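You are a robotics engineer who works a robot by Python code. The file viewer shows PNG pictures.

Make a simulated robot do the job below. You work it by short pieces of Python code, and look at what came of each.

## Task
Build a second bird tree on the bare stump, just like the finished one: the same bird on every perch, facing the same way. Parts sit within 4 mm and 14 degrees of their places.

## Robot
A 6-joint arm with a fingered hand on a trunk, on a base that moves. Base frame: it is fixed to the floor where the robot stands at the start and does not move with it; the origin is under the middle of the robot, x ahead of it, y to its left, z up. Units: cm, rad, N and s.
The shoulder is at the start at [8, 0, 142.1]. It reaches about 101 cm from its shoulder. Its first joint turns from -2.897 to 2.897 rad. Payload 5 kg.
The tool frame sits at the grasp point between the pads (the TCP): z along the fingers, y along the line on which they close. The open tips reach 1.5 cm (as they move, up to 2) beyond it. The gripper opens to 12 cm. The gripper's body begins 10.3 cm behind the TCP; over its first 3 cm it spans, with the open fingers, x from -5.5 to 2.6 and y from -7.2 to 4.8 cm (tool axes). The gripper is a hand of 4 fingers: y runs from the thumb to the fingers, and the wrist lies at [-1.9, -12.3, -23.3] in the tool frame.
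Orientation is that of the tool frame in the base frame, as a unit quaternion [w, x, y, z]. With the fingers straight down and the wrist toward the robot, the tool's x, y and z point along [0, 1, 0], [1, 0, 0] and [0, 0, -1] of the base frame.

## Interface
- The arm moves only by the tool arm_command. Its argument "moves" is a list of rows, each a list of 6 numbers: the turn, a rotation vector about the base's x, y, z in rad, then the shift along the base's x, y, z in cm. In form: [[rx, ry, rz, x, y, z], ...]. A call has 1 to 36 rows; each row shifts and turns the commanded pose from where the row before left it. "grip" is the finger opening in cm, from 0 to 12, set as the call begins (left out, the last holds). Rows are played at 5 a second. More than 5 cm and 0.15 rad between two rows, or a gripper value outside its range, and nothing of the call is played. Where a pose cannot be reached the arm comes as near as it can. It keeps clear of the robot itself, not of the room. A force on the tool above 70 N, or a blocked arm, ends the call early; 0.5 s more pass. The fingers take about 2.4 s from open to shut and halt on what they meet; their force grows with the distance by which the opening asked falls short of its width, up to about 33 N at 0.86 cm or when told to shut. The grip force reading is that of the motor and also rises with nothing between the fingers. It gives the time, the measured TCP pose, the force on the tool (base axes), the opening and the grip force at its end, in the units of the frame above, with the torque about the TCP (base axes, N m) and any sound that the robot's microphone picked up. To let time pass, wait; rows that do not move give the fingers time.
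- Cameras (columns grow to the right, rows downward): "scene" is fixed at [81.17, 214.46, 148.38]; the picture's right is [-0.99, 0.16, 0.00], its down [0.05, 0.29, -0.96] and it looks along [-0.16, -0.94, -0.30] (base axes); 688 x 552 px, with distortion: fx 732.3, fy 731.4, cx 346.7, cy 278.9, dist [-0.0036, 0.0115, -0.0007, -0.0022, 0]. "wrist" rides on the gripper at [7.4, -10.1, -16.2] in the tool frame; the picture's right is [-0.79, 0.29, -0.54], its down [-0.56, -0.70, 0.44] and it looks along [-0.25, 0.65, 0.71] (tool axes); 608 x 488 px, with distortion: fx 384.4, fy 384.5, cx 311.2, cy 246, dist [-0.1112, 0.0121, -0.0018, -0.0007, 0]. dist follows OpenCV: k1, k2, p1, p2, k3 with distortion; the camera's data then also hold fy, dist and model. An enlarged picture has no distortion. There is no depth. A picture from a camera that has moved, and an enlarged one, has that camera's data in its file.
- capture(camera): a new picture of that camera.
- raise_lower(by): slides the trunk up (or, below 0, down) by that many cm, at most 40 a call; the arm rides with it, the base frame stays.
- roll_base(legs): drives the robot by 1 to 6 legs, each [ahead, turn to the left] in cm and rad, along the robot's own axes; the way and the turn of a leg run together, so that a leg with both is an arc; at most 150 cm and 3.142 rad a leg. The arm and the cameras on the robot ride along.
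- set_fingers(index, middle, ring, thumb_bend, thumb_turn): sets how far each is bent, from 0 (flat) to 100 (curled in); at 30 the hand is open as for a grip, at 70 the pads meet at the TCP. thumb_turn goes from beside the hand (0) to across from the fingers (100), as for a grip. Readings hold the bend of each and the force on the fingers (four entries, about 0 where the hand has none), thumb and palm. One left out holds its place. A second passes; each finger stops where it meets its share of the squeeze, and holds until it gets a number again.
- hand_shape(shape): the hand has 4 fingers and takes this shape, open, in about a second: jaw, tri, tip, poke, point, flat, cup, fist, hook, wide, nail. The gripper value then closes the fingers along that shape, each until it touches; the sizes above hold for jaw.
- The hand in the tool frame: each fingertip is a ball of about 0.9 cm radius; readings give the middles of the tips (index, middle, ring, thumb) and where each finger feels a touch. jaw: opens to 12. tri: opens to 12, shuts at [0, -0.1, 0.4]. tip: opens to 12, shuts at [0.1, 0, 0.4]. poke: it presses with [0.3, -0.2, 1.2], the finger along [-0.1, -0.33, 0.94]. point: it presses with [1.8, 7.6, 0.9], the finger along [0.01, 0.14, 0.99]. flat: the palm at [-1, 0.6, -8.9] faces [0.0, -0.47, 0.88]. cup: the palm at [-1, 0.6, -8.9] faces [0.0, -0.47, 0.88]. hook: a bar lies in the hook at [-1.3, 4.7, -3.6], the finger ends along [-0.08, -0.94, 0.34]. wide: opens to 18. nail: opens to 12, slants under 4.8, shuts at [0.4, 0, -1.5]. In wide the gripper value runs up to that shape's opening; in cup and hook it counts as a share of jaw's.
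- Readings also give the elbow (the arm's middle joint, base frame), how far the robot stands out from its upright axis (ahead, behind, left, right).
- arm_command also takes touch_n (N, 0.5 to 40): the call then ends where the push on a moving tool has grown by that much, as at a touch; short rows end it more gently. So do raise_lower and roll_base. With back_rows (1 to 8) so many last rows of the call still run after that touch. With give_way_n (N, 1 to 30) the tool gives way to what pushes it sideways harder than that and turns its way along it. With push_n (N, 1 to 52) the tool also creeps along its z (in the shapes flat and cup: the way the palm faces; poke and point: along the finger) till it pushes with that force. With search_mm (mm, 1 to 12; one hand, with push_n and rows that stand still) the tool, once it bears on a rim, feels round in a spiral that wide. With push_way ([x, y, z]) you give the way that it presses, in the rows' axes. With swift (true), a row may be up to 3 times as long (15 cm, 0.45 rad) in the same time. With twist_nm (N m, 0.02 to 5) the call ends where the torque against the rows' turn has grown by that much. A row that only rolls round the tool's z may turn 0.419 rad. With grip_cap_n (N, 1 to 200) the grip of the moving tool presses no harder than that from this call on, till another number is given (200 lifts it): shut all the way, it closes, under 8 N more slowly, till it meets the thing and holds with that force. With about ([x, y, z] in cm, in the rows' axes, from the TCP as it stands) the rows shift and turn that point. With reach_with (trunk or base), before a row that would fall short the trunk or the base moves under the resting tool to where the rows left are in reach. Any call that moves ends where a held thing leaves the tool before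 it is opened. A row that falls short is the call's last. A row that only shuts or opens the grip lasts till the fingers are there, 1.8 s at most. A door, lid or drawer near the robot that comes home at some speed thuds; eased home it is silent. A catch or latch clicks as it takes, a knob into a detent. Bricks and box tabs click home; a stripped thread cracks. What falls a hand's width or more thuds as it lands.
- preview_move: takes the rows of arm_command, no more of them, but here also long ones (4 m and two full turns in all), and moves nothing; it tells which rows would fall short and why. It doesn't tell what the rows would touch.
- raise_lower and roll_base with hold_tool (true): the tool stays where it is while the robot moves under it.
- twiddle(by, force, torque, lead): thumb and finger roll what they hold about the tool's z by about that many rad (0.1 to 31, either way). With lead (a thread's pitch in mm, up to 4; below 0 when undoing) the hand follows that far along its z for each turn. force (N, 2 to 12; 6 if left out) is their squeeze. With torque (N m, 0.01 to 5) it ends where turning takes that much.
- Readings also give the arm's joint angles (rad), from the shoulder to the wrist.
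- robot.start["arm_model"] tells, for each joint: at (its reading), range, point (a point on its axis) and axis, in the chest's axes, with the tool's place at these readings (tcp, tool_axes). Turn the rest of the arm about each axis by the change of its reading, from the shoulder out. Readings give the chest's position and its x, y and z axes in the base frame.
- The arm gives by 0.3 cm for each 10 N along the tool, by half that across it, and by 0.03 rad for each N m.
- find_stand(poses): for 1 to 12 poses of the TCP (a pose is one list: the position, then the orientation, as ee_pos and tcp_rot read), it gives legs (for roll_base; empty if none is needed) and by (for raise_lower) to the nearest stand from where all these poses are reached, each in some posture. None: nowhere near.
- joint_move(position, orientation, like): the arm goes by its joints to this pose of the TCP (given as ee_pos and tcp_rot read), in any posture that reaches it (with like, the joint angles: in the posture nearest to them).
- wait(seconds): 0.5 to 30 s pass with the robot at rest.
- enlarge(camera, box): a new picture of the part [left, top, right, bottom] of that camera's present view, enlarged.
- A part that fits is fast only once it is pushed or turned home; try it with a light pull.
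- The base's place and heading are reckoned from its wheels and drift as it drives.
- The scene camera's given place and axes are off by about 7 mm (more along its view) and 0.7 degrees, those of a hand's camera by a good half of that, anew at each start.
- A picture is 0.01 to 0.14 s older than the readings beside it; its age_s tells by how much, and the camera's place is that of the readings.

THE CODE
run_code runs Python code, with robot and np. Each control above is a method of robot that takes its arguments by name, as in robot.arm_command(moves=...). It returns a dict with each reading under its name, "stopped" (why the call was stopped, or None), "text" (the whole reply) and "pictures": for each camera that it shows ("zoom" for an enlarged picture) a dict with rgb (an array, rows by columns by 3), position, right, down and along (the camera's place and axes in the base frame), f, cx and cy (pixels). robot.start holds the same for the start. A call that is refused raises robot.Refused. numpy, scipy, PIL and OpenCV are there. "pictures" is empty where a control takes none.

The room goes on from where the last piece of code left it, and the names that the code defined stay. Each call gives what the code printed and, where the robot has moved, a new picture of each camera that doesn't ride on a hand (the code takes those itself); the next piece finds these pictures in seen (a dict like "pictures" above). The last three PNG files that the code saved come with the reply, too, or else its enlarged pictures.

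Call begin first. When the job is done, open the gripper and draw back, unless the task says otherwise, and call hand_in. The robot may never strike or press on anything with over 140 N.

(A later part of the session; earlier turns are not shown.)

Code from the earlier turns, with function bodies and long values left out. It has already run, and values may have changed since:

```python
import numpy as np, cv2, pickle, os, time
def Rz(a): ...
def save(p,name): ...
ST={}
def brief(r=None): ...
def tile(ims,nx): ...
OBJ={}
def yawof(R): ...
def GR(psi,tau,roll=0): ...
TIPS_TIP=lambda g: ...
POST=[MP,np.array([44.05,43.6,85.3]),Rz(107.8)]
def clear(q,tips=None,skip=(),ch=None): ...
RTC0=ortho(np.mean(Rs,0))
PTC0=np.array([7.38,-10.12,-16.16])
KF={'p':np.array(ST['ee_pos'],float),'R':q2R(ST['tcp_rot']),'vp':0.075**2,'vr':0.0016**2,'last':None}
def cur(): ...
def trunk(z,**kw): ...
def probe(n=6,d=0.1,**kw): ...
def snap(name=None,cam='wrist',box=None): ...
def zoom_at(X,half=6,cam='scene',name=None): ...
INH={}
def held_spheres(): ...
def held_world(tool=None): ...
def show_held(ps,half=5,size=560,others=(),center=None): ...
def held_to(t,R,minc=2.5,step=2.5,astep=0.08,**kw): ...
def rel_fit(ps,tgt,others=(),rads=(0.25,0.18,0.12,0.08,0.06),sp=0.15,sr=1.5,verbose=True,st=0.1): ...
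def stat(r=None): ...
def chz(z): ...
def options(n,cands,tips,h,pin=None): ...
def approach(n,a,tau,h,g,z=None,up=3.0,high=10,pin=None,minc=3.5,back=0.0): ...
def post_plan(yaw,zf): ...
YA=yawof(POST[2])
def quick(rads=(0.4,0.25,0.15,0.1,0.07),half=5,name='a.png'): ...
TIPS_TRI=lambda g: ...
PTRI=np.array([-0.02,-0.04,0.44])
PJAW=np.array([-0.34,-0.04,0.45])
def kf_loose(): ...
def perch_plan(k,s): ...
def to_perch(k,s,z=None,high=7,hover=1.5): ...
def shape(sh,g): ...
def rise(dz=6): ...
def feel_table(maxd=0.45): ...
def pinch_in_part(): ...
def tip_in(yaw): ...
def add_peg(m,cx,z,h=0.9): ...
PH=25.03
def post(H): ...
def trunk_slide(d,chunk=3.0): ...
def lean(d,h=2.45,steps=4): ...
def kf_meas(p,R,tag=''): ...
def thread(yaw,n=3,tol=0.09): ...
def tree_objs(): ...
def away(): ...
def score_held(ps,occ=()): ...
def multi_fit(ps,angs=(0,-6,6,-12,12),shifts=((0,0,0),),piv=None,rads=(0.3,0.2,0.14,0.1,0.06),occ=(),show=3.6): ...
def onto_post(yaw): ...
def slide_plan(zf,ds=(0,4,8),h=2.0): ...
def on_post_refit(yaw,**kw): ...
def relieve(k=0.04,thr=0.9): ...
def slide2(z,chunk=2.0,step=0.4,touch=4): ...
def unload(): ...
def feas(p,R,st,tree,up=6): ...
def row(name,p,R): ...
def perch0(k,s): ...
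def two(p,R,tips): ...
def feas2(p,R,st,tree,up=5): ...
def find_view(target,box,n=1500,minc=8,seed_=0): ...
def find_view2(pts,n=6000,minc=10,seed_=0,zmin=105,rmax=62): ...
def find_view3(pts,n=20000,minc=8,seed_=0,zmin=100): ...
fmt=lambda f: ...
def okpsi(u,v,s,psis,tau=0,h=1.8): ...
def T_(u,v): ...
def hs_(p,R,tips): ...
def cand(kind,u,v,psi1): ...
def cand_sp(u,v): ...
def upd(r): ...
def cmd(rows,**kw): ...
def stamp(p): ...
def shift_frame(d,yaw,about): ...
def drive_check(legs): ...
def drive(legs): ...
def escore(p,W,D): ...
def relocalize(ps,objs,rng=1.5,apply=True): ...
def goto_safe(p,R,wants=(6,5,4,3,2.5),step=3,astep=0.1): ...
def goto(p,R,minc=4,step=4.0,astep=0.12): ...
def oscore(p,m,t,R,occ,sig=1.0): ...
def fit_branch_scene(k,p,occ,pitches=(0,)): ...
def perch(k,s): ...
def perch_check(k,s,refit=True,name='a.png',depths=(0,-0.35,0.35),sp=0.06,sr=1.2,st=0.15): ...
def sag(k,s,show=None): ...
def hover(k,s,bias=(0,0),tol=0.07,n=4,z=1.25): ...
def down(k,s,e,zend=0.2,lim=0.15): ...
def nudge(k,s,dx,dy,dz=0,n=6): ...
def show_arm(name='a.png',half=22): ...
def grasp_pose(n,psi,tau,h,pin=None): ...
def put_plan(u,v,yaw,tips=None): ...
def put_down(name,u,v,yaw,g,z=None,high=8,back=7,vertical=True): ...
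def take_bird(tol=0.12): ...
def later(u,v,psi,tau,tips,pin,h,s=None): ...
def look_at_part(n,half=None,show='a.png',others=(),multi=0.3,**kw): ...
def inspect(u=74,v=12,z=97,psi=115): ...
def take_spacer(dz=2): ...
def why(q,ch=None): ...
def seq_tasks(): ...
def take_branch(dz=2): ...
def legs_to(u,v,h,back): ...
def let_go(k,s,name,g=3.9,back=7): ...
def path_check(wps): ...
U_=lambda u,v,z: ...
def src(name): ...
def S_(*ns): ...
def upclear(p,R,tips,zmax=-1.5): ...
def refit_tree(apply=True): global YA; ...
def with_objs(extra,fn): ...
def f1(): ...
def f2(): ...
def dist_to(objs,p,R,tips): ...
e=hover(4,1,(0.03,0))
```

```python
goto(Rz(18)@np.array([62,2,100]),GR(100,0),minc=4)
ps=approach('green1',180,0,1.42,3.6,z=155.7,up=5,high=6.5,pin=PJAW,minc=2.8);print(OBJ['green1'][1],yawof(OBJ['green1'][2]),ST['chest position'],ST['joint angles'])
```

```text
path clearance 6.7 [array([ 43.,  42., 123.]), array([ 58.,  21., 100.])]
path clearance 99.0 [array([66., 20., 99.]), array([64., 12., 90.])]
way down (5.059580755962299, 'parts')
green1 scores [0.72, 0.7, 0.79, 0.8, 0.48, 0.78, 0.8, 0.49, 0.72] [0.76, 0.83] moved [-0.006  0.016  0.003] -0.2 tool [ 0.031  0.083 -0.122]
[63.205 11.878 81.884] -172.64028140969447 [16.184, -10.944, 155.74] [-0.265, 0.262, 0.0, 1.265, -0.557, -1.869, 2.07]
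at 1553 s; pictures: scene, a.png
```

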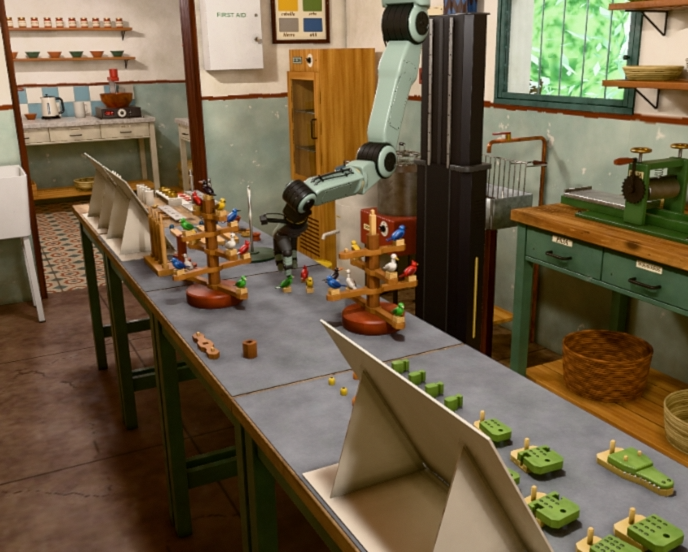

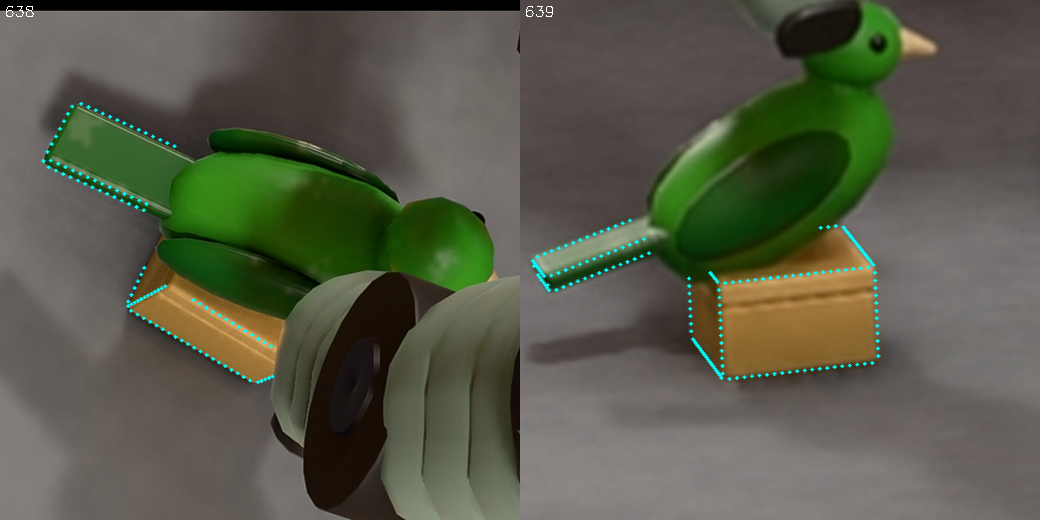

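```python
print(take_bird())
```

```text
hand clearance (1.75, 'red2', array([-3.5,  3.2, -0.4]))
t 1556.3 pos [63.544, 11.886, 83.67] F [0.4, -0.5, -1.0] T [-0.0, -0.03, -0.02] open 3.59 gf 0.1 ff [0.1, 0.0, 0.1, 0.2, 0.0, 0.0] stop None
green1 scores [0.67, 0.54, 0.66, 0.6, 0.57, 0.6, 0.57, 0.53, 0.57] [0.57, 0.77] moved [-0.02  -0.013 -0.014] -0.6 tool [0.172 0.172 0.042]
grasp error (tool axes) [ 0.211 -0.166 -0.053] z 0.05
green1 scores [0.69, 0.61, 0.5, 0.55, 0.58, 0.61, 0.56, 0.58, 0.54] [0.63, 0.75] moved [-0.012 -0.002 -0.007] -0.1 tool [0.017 0.018 0.121]
grasp error (tool axes) [ 0.068 -0.046 -0.138] z 0.14
[0.0, 0.0, 0.0, 0.0, 0.0, 0.0]
t 1561.2 pos [63.443, 11.757, 83.54] F [0.3, -0.2, -0.6] T [-0.02, 0.02, 0.03] open 1.66 gf 6.3 ff [3.7, 1.6, 0.0, 0.0, 5.3, 0.1] stop None
[[0.72, 1.46, 0.41], [-1.37, 1.51, 0.56], [-3.54, 0.98, -0.02], [0.01, -1.98, 0.32]] [[0.64, 0.83, 0.47], [-1.43, 0.76, 0.38], None, [-0.06, -1.21, 0.3]]
y from touch -0.21 model -0.03
t 1562.5 pos [63.503, 11.776, 85.06] F [0.1, -0.0, 0.0] T [0.0, 0.0, 0.01] open 1.66 gf 6.4 ff [3.7, 1.8, 0.0, 0.1, 5.3, 0.0] stop None
[[0.72, 1.46, 0.41], [-1.37, 1.51, 0.56], [-3.54, 0.98, -0.02], [0.01, -1.98, 0.32]] [[0.74, 0.87, 0.48], [-1.47, 0.77, 0.36], None, [0.02, -1.18, 0.29]]
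   fit [(644, 56, 71, 0.77), (645, 116, 125, 0.37)]
held: change [-0.046  0.058 -0.095 -2.122 -1.117 -0.674] scene shift [ 0.026 -0.    -0.009] | in tool [-0.417 -0.06   1.799] | world [63.106 11.879 83.453] yaw -172.67 tilt [0.842 2.247]
[array([-1.121,  0.992,  1.305]), array([1.09 , 0.87 , 1.386]), array([-0.42 , -1.058,  1.557])]
True
at 1563 s; pictures: scene, b.png, a.png
```

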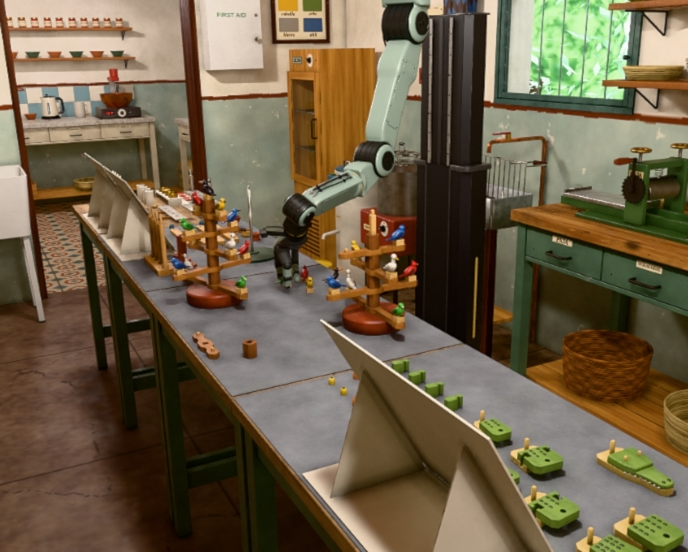

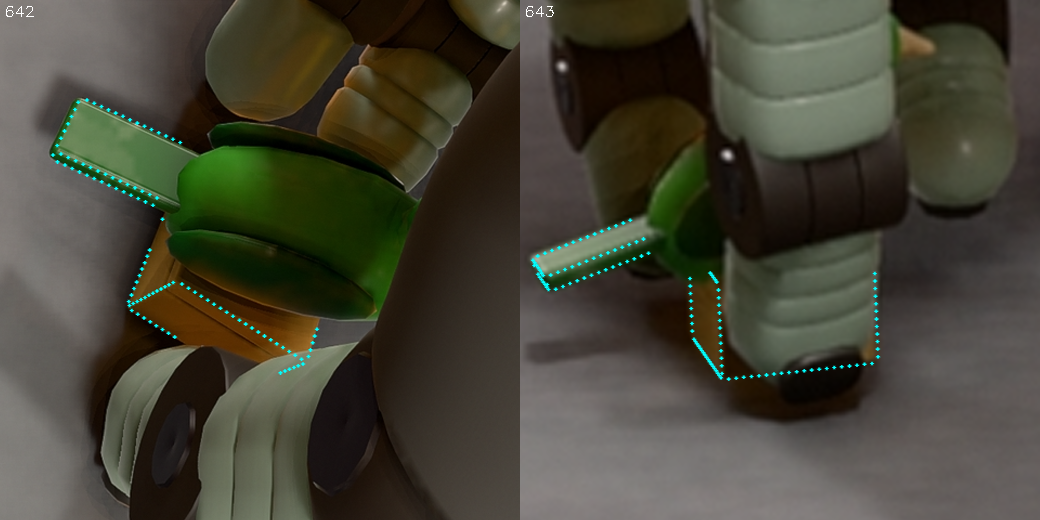

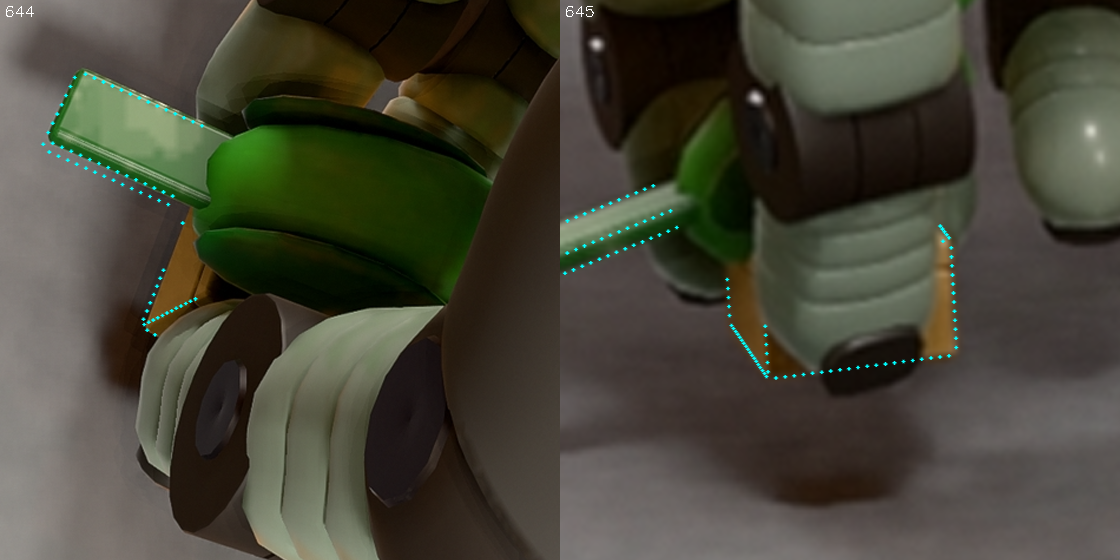

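```python
rise(5.2)
inspect(62,5,97,115)
print(ST['finger forces'],ST['fingertips'])
perch_plan(4,-1)
```

```text
path clearance 5.9 [array([64., 14., 95.]), array([57., 24., 97.])]
[(np.float64(0.73), 0), (np.float64(0.7), -0.3), (np.float64(0.46), 0.3)] [-0.   -0.08 -0.07  4.52  0.12 -0.26 -0.04 -0.03  0.15] [-0.417 -0.216  1.727] [array([-1.089,  0.981,  1.317]), array([1.   , 0.927, 1.261]), array([-0.411, -1.055,  1.361])]
[3.2, 1.6, 0.0, 0.0, 4.6, 0.1] [[0.72, 1.46, 0.41], [-1.37, 1.51, 0.56], [-3.54, 0.98, -0.02], [0.01, -1.98, 0.32]]
psi -164 hand [(0.35, 'L4'), (1.6, 'L4'), (3.76, 'L4'), (4.97, 'post')]
trunk (155.7, 16.0, 0.36)
at 1573 s; pictures: scene, a.png
```

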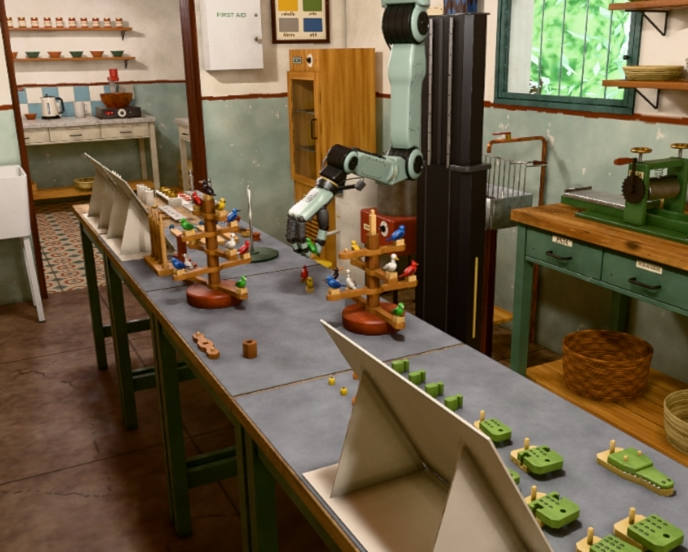

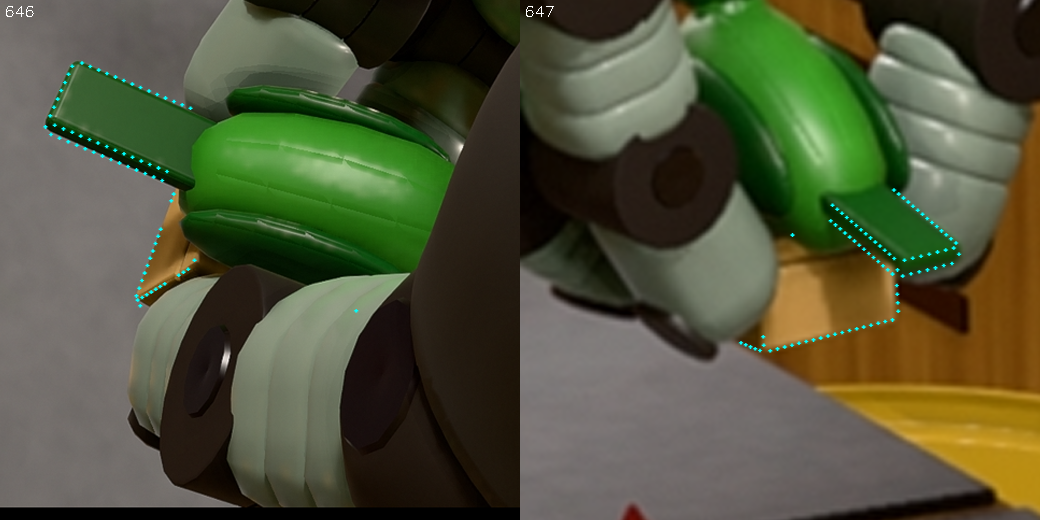

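```python
to_perch(4,-1,155.7);ps=perch_check(4,-1)
e=hover(4,-1,(0.05,0));print(e)
```

```text
path clearance 6.3 [array([ 57.,  39., 107.]), array([ 51.,  46., 111.])]
branch pitch -0.15 dyaw 0.05 shift [ 0.034 -0.028  0.039] score 0.62
scores [np.float64(0.61), np.float64(0.61), np.float64(0.45)] [0.58, 0.66, 0.52, 0.66] in-hand [ 0.01  0.03  0.01  0.48 -0.28  0.27] tool [-0.121  0.012  0.088] 
 offset in perch axes [0.042 0.041 1.778] dyaw -0.6 tilt [-0.2  0.4]
scores [np.float64(0.63)] [0.6, 0.67, 0.6, 0.66] in-hand [ 0.   -0.01 -0.01 -0.36 -0.09  0.04] tool [ 0.121 -0.065 -0.03 ] 
 offset in perch axes [ 0.148 -0.106  1.232] dyaw -0.1 tilt [-0.  -0.4]
scores [np.float64(0.63)] [0.59, 0.7, 0.53, 0.69] in-hand [-0.    0.    0.   -0.2   0.    0.05] tool [-0.07   0.004  0.026] 
 offset in perch axes [-0.016  0.028  1.271] dyaw -0.2 tilt [ 0.1 -0.2]
[-0.066  0.028  0.021]
at 1582 s; pictures: scene, a.png, b.png
```

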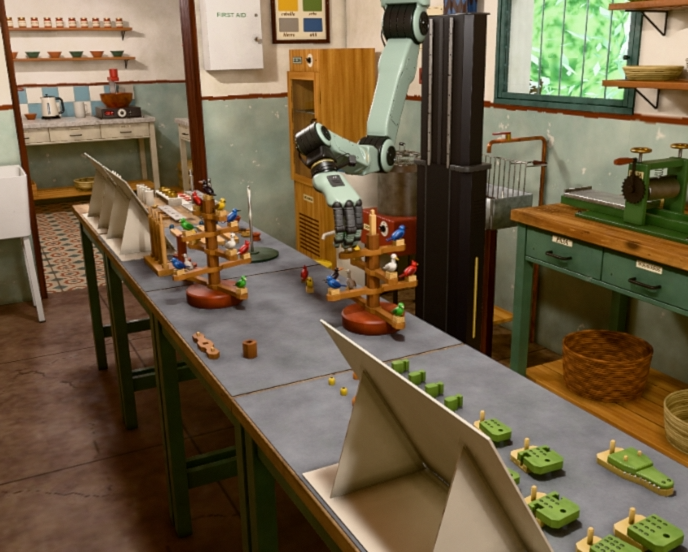

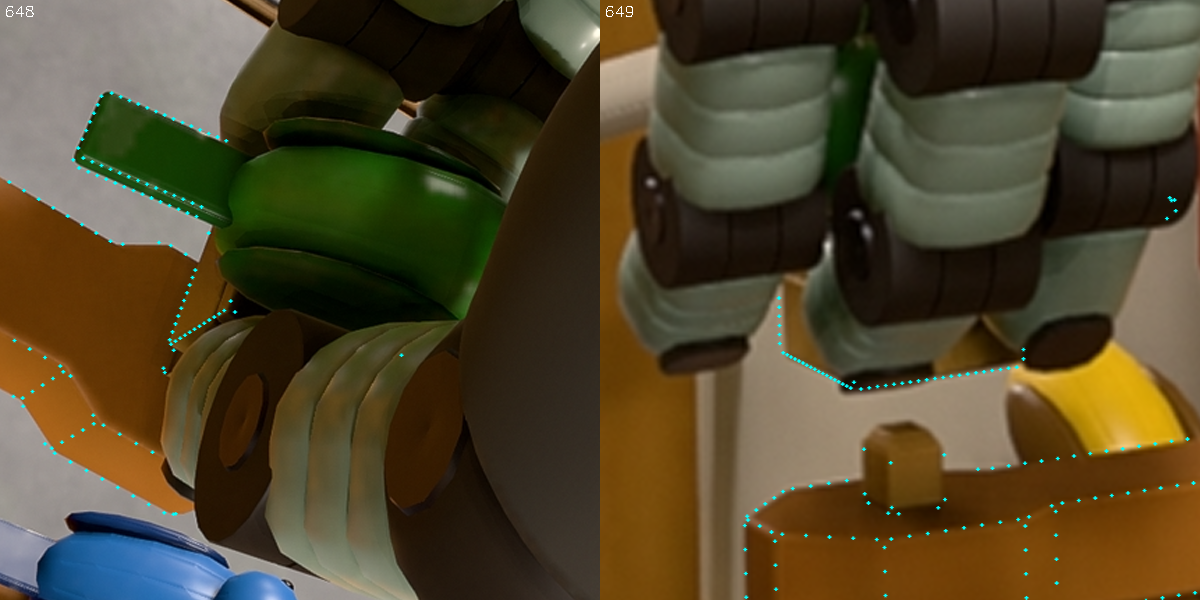

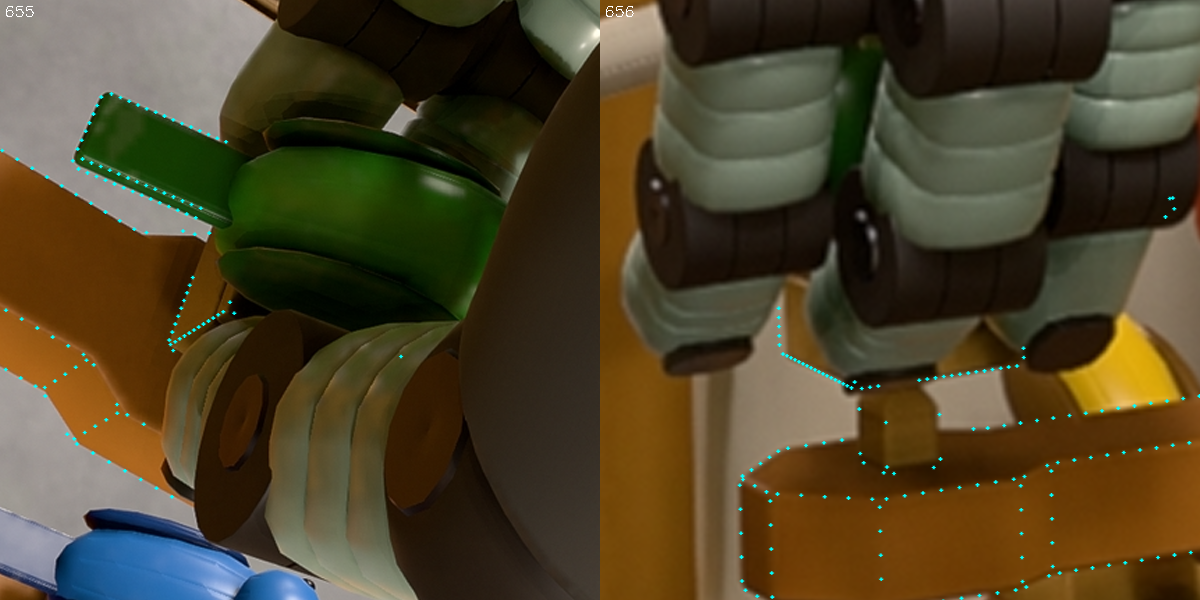

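```python
print(down(4,-1,np.array([-0.11,0.028,0])))
```

```text
z 0.88 F perch [-0.4 -0.  -0.2] sag (0.0, -0.03, 0.62) [3.6, 1.7, 5.2]
z 0.71 F perch [ 0.3 -0.2 -0. ] sag (-0.0, 0.78, 0.59) [3.5, 1.6, 5.2]
z 0.54 F perch [-0.1 -0.2 -0.1] sag (0.01, 0.48, 0.58) [3.5, 1.6, 5.2]
z 0.37 F perch [-0.4 -0.1 -0.1] sag (0.02, 0.36, 0.58) [3.5, 1.7, 5.2]
z 0.20 F perch [-0.3 -0.  -0. ] sag (0.0, -0.01, 0.62) [3.5, 1.7, 5.3]
True
at 1589 s; pictures: scene, a.png
```

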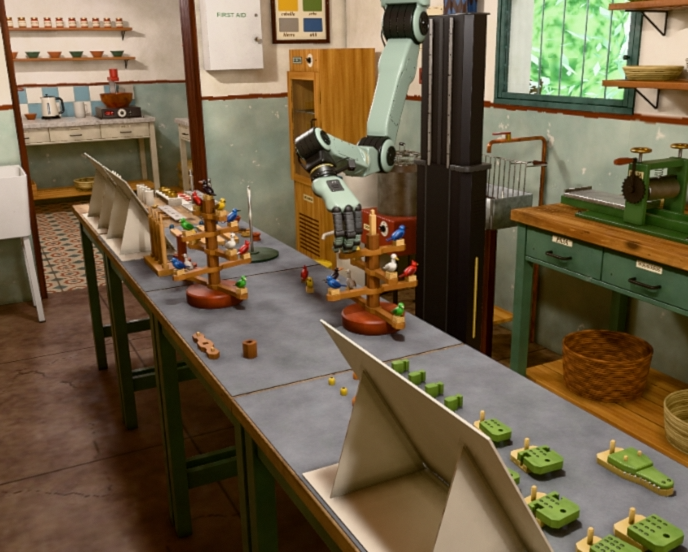

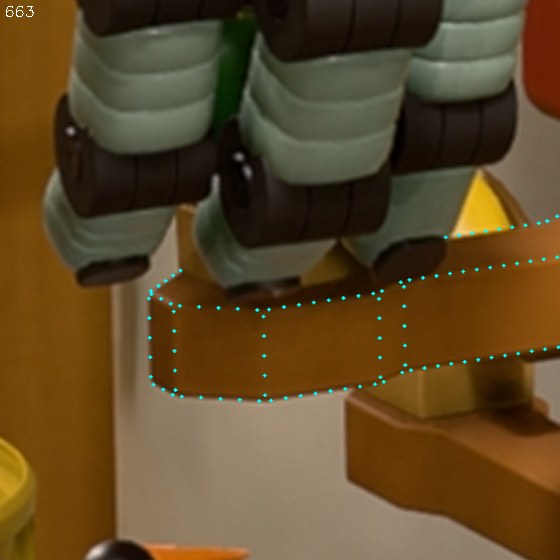

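```python
nudge(4,-1,0,0,-0.1);let_go(4,-1,'b4-',g=3.9)
```

```text
z 0.09 F perch [-0.1 -0.1 -0. ] sag (0.04, -0.08, 0.6)
hand jaw 3.73 [57.0, 57.0, 57.0, 58.0, 100.0] [[0.82, 2.79, 0.48], [-1.52, 2.74, 0.52], [-3.55, 2.91, 0.02], [-0.02, -3.09, 0.3]]
t 1595.0 pos [50.815, 45.679, 111.16] F [0.0, 0.4, 0.2] T [0.02, -0.01, 0.0] open 3.73 gf 0.1 ff [0.1, 0.0, 0.0, 0.0, 0.0, 0.0] stop None
branch pitch -0.26 dyaw -0.12 shift [ 0.033 -0.026  0.035] score 0.62
b4- scores [0.79] [0.76, 0.83] moved [ 0.055 -0.003  0.061] 0.4 tool [-0.181  0.051  0.074]
seated at [ 0.052 -0.019  0.061] dyaw 0.6
at 1595 s; pictures: scene, a.png
```

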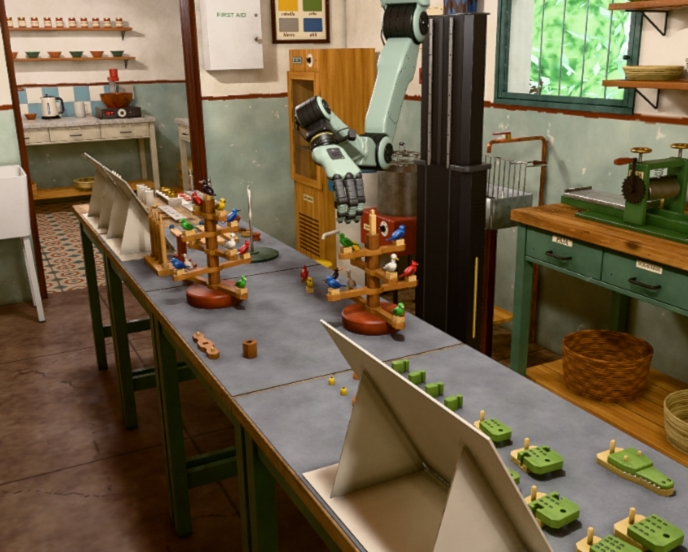

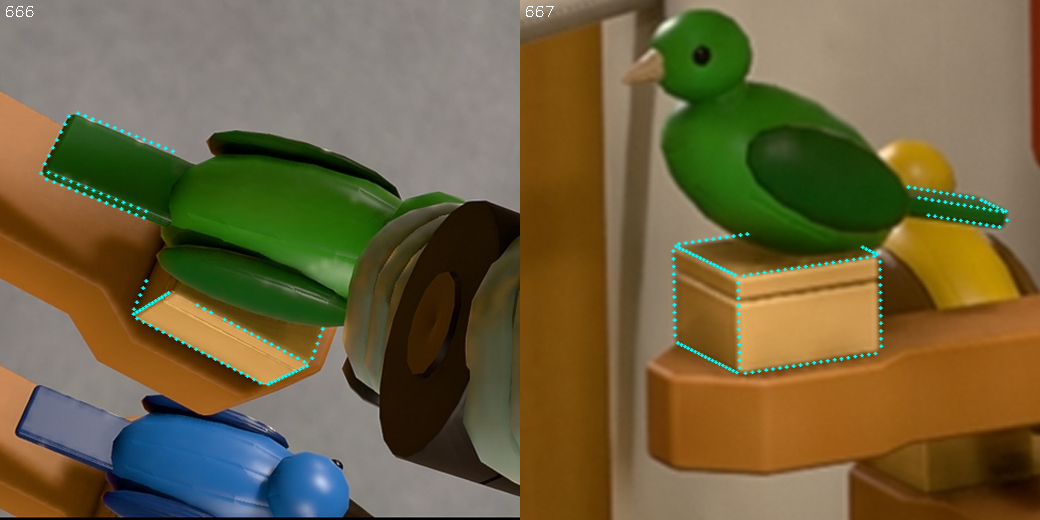

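```python
rise(6);shape('tip',4.0)
options('L5',[(0,10),(0,15),(0,20),(0,25)],TIPS_TIP(4.0),1.47)
options('sp1',[(172,15),(172,20),(172,25),(82,20)],TIPS_TRI(4.35),2.3,PTRI)
S_('goto_safe','path_check','feel_table','close')
```

```text
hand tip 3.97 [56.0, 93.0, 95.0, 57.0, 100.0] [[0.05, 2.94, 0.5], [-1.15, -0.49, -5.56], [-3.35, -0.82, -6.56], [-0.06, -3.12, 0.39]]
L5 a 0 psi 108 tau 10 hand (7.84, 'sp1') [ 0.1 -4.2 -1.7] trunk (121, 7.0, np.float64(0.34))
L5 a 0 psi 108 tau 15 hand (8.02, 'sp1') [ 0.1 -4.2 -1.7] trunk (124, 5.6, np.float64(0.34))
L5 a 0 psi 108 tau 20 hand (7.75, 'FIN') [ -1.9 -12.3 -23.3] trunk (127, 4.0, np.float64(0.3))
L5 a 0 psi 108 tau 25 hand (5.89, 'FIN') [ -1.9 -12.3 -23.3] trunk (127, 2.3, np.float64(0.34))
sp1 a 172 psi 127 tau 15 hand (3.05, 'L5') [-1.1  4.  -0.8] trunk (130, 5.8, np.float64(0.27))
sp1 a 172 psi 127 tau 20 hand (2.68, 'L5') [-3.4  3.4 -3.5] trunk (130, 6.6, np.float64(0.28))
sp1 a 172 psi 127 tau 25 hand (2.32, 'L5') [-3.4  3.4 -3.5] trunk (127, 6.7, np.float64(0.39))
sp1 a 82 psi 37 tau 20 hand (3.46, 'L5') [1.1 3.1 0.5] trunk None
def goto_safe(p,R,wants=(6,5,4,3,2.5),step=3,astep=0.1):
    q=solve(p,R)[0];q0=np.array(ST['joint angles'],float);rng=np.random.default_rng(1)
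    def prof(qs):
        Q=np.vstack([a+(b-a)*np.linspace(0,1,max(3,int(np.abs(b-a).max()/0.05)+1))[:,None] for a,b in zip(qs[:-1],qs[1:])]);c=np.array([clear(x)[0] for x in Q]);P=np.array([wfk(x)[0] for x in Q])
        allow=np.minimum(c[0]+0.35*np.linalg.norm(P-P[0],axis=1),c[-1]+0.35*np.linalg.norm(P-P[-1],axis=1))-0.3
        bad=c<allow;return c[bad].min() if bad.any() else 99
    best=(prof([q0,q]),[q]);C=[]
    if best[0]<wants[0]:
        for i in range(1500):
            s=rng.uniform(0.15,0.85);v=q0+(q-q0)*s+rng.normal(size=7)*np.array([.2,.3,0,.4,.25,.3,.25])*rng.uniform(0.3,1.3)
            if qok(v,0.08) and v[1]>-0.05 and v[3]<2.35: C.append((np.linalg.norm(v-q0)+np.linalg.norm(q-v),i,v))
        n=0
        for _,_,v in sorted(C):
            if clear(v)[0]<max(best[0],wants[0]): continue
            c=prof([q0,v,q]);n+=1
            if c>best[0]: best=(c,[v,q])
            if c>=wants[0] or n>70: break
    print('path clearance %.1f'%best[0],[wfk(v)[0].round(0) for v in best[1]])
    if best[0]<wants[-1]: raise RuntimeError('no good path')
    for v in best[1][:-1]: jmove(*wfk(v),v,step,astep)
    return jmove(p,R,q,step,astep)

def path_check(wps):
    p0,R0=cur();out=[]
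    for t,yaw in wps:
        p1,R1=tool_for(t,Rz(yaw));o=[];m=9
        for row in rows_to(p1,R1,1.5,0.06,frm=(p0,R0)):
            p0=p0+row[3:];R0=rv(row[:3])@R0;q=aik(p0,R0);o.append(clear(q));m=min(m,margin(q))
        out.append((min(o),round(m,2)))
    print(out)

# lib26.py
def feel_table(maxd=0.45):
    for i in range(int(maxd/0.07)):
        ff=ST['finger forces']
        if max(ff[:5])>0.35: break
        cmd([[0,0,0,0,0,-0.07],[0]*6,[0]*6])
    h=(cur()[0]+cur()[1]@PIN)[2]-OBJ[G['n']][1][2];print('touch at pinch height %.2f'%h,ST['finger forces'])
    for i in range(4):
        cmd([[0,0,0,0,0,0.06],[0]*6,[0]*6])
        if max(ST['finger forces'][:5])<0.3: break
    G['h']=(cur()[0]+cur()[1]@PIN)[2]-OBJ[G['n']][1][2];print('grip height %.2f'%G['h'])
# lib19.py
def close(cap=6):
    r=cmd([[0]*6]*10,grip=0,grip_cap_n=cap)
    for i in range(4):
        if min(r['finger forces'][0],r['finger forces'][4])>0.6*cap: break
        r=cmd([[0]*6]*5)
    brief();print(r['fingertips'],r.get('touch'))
at 1602 s; pictures: scene
```

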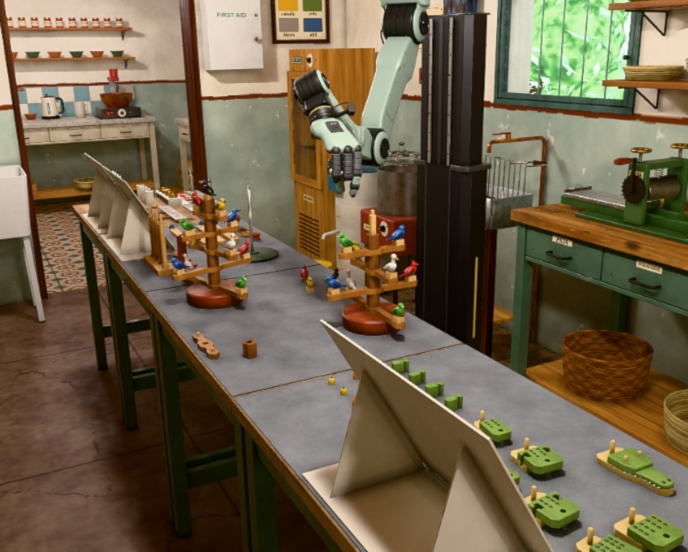

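```python
ps=approach('L5',0,13,1.47,4.0,z=123,up=3,high=9,minc=4);print(OBJ['L5'][1],yawof(OBJ['L5'][2]),ST['chest position'],ST['joint angles'],why(ST['joint angles']))
```

```text
path clearance 99.0 [array([ 86.,  51., 125.])]
way down (3.492290388379749, 'table')
L5 scores [0.81] [0.82, 0.8] moved [ 0.064  0.006 -0.034] -0.0 tool [0.05  0.202 0.033]
[86.221 50.662 81.833] 107.77231458339769 [16.116, -10.823, 122.98] [-0.284, 1.061, 0.0, 0.7, -0.086, -1.087, 0.503] [('hand', 96, 8.3, array([94., 21., 87.]), array([90., 30., 85.])), ('arm', 18, 6.9, array([ 75.,  10., 107.]), array([ 81.,   0., 102.]))]
at 1614 s; pictures: scene, a.png
```

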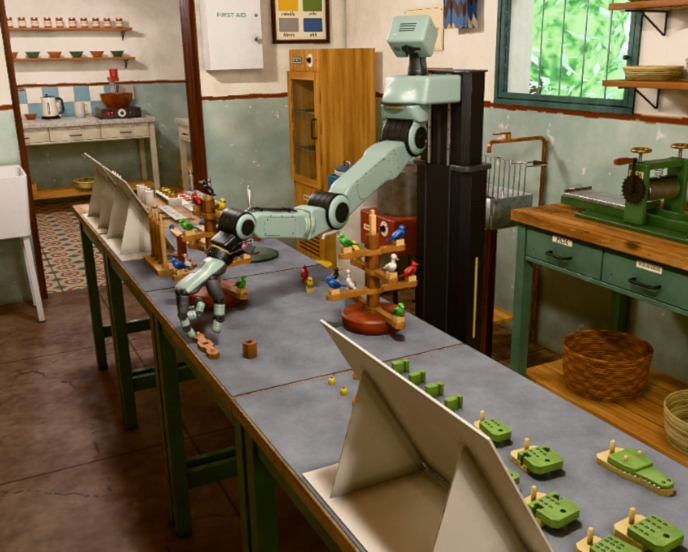

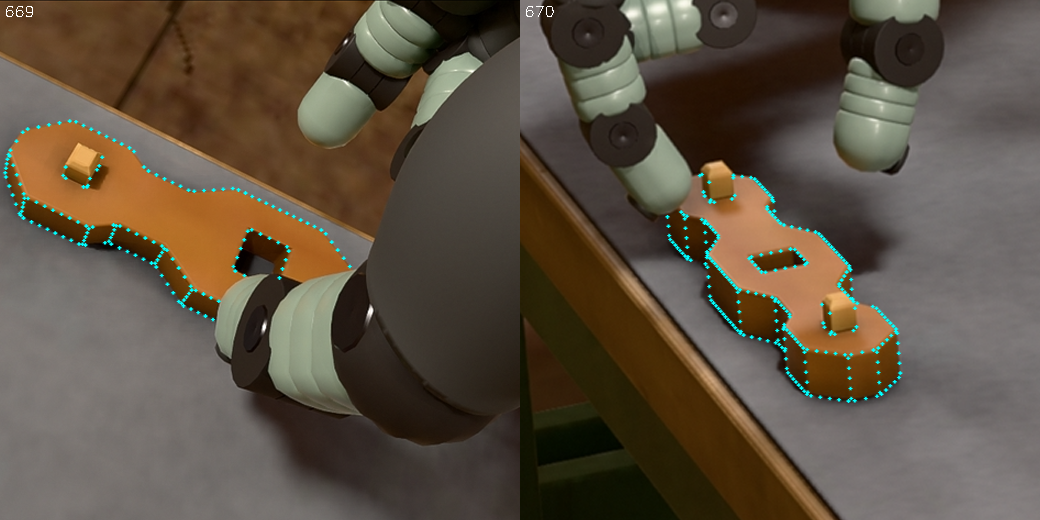

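```python
print(take_branch(2.0));print(why(ST['joint angles']))
```

```text
hand clearance (8.0, 'sp1', array([ 0. , -4.3, -1.7]))
t 1617.3 pos [86.241, 50.292, 83.72] F [1.01, 0.69, 0.6] T [-0.01, 0.03, 0.06] open 3.97 gf 0.0 ff [0.0, 0.0, 0.1, 0.0, 0.0, 0.1] stop None
L5 scores [0.8] [0.8, 0.8] moved [0.003 0.011 0.002] -0.0 tool [-0.012 -0.051 -0.159]
grasp error (tool axes) [-0.097 -0.04   0.149] z -0.17
L5 scores [0.8] [0.81, 0.8] moved [-0.     0.002 -0.   ] -0.0 tool [-0.08  -0.025  0.003]
grasp error (tool axes) [-0.023 -0.099  0.024] z -0.03
touch at pinch height 1.19 [0.0, 0.1, 0.1, 0.0, 1.5, 0.0]
grip height 1.31
t 1627.3 pos [86.282, 50.431, 83.64] F [-0.4, 0.2, -0.8] T [0.02, -0.0, 0.01] open 2.88 gf 5.5 ff [5.7, 0.0, 0.0, 0.0, 5.6, 0.1] stop None
[[0.2, 2.22, 0.49], [-1.11, -0.2, -6.99], [-3.28, -0.55, -7.75], [-0.01, -2.36, 0.26]] [[0.09, 1.49, 0.5], None, None, [0.02, -1.71, 0.26]]
y from touch -0.10999999999999999 model -0.01297571167798913
t 1629.2 pos [86.103, 50.523, 85.45] F [-0.3, 0.4, -0.9] T [-0.04, 0.02, 0.03] open 2.88 gf 6.0 ff [5.7, 0.1, 0.0, 0.0, 5.7, 0.0] stop None
[(np.float64(0.79), 0, (0, -0.2, 0)), (np.float64(0.79), 0, (0, 0.2, 0)), (np.float64(0.79), 0, (0, 0, 0))]
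world [86.271 50.599 83.848] yaw 108.1 tilt [-0.187 -0.16 ] eff tau 12.9 [array([ 0.098, -1.502,  1.272]), array([-0.022,  1.678,  1.479])]
True
[('hand', 96, 8.2, array([94., 21., 87.]), array([90., 30., 85.])), ('arm', 18, 6.5, array([ 75.,  10., 106.]), array([ 81.,   0., 102.])), ('held', 185, 5.0, array([96., 28., 85.]), array([92., 30., 85.]))]
at 1629 s; pictures: scene, b.png, a.png
```

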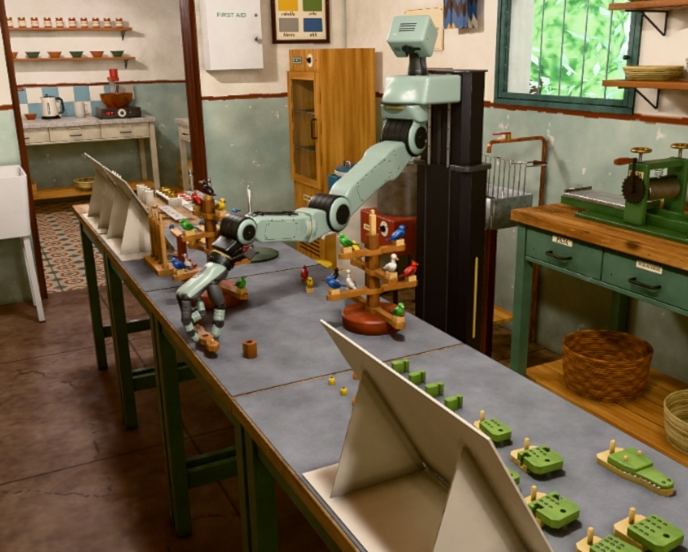

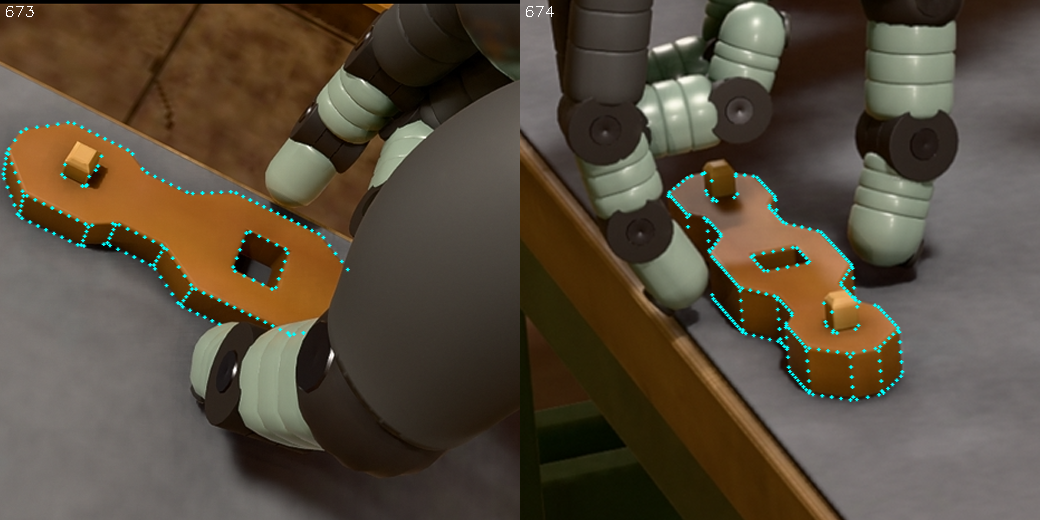

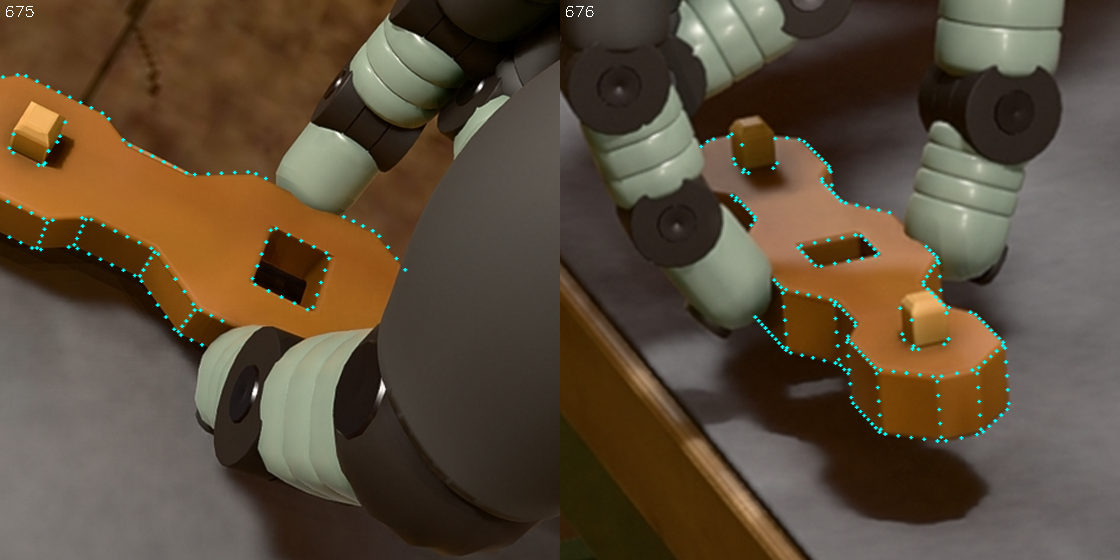

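```python
q=ST['joint angles'];print(min(clear(q,ch=chz(z)) for z in np.linspace(126,155.7,10)))
trunk(155.7);probe(2);brief()
post_plan(YA,20)
path_check([(POST[1]+[0,0,PH+6],YA),(POST[1]+[0,0,PH+3],YA)])
```

```text
(4.732175283746955, 'table')
t 1635.4 pos [86.262, 50.392, 118.42] F [-0.3, -0.3, 0.3] T [-0.01, -0.02, 0.01] open 2.89 gf 5.3 ff [5.8, 0.0, 0.0, 0.0, 5.8, 0.0] stop None
hand [(4.36, 'post'), (2.69, 'post'), (1.3, 'post'), (0.72, 'post'), (0.69, 'post'), (0.57, 's4')]
trunk (155.7, 17.7, 0.22)
[((4.813697155107204, 'parts'), 0.18), ((1.9234729926077443, 'parts'), 0.22)]
at 1635 s; pictures: scene
```

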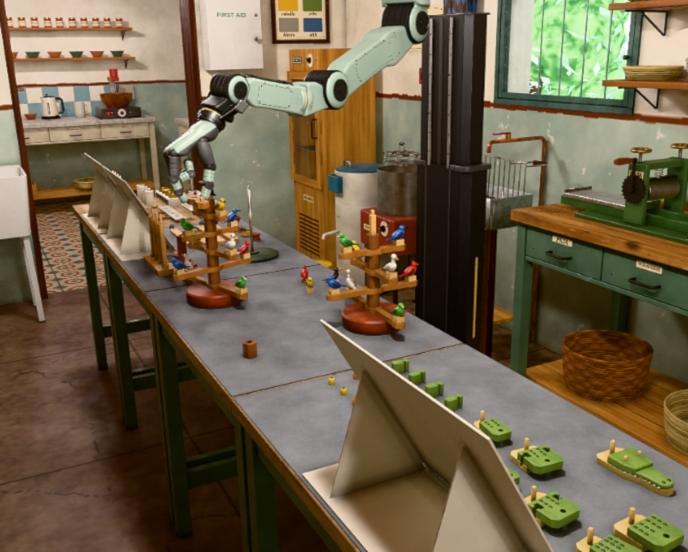

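```python
def check_ms(tg,wh=6,show=(4.5,4.5),name='a.png',d=0.3,**kw):
    t,R=held_world();ps=[zoom_at(t,wh,'wrist'),zoom_at(t,12),snap()];oth=[o for o in tree_objs() if all(o is not x for x in tg)]
    k0=dict(KF);i0=dict(INH);a,B=cur();best=None;sc=[]
    for dd in [(0,0),(1,0),(-1,0),(0,1),(0,-1)]:
        KF.update(k0);INH.update(i0);KF['p']=k0['p']+d*np.array([*dd,0])
        for p in ps:
            p['tool']=(KF['p'].copy(),B)
            if p['cam']=='wrist': p['_raw']=(KF['p']+B@PTC0,B@RTC0)
        x=rel_fit(ps,tg,oth,verbose=False,**{'sr':3,'sp':0.2,'st':0.2,**kw});h=(INH['m'],*held_world());ss=INH['sshift']
        S=[oscore(ps[0],*h,tg+oth),oscore(ps[1],h[0],h[1]+ss,h[2],tg+oth)]+[oscore(ps[j],*o,[h]+[q for q in oth+tg if q is not o]) for j in (0,2) for o in tg]
        sv=np.mean([q for q in S if q is not None]);sc.append((round(float(sv),2),(held_world()[0]-POST[1])[:2].round(2).tolist()))
        if best is None or sv>best[0]+0.005: best=(sv,dict(KF),dict(INH),[(p['tool'],p.get('_raw')) for p in ps])
    KF.update(best[1]);INH.update(best[2]);held_spheres()
    for p,(x,y) in zip(ps,best[3]):
        p['tool']=x
        if y is not None: p['_raw']=y
    if name: save(tile(show_held(ps[:1],show[0],640,others=tg)+show_held(ps[1:2],show[1],640,others=tg),2),name)
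    t,R=held_world();print(sc,'\n offset',t-POST[1],'yaw %.1f'%yawof(R),'tilt',np.degrees(R[:2,2]).round(1));return ps
held_to(POST[1]+[0,0,PH+6],YA,minc=3,step=2.5);kf_loose();probe(4)
ps=quick(half=7,name='b.png')
held_to(POST[1]+[0,0,PH+2.5],YA,minc=1,step=1.0);probe(2)
ps=check_ms([POST,OBJ['s4']],wh=7)
```

```text
fit [(678, 145, 153, 0.67), (679, 185, 199, 0.54)]
held: change [ 0.082 -0.121 -0.131  0.434  0.026  1.465] scene shift [-0.125  0.016  0.055] | in tool [-0.216 -0.111  1.561] | world [ 44.005  43.6   116.627] yaw 105.70 tilt [ 0.605 -0.124]
[(0.76, [-0.08, 0.17]), (0.76, [-0.06, 0.17]), (0.76, [-0.08, 0.17]), (0.76, [-0.08, 0.17]), (0.45, [-0.14, -0.15])] 
 offset [-0.08   0.166 27.748] yaw 107.7 tilt [-0.2  0.2]
at 1644 s; pictures: scene, b.png, a.png
```

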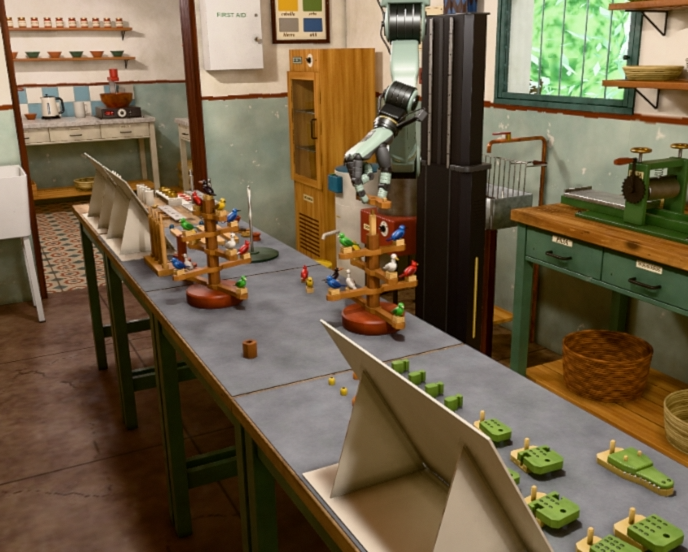

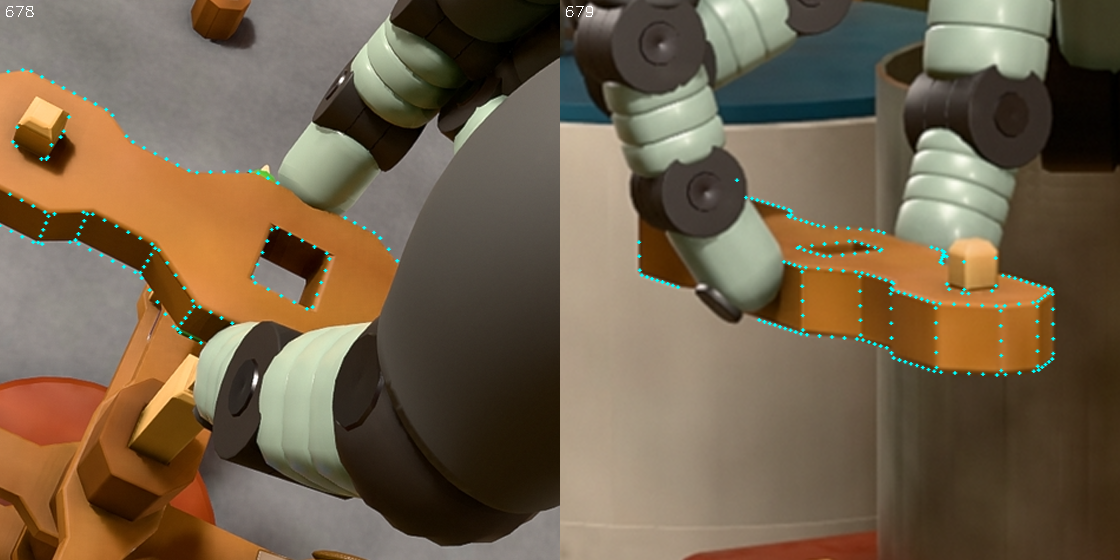

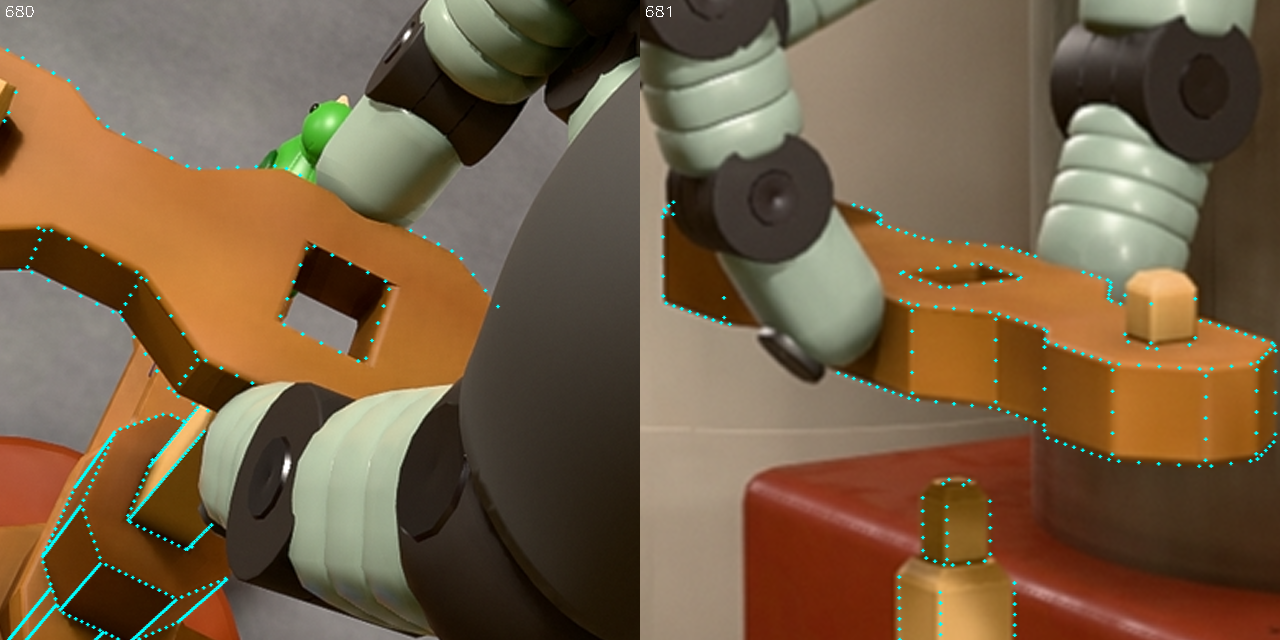

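```python
held_to(POST[1]+[0,0,PH+1.5],YA,minc=None,step=0.4,astep=0.03);ps=check_ms([POST,OBJ['s4']],wh=7,name='b.png',d=0.2)
if np.linalg.norm((held_world()[0]-POST[1])[:2])<0.2:
    r=held_to(POST[1]+[0,0,PH+0.3],YA,minc=None,step=0.3,touch_n=3);stat();ps=check_ms([POST,OBJ['s4']],wh=7,show=(3.5,4),d=0.2)
```

```text
[(0.77, [0.08, -0.05]), (0.77, [0.07, -0.05]), (0.77, [0.08, -0.04]), (0.77, [0.07, -0.05]), (0.77, [0.08, -0.04])] 
 offset [ 0.075 -0.045 26.405] yaw 108.9 tilt [-0.9  0.1]
z 25.33 off [-0.    -0.004] F [-0.89, 0.61, -0.2] T [0.01, 0.01, -0.01] ff 5.8 5.8 tips [0.2, 2.22, 0.49] [0.06, -2.37, 0.27] 
[(0.76, [-0.12, 0.03]), (0.76, [-0.12, 0.02]), (0.76, [-0.12, 0.03]), (0.76, [-0.12, 0.02]), (0.76, [-0.12, 0.03])] 
 offset [-0.124  0.026 25.336] yaw 106.1 tilt [ 0.4 -0. ]
at 1647 s; pictures: scene, b.png, a.png
```

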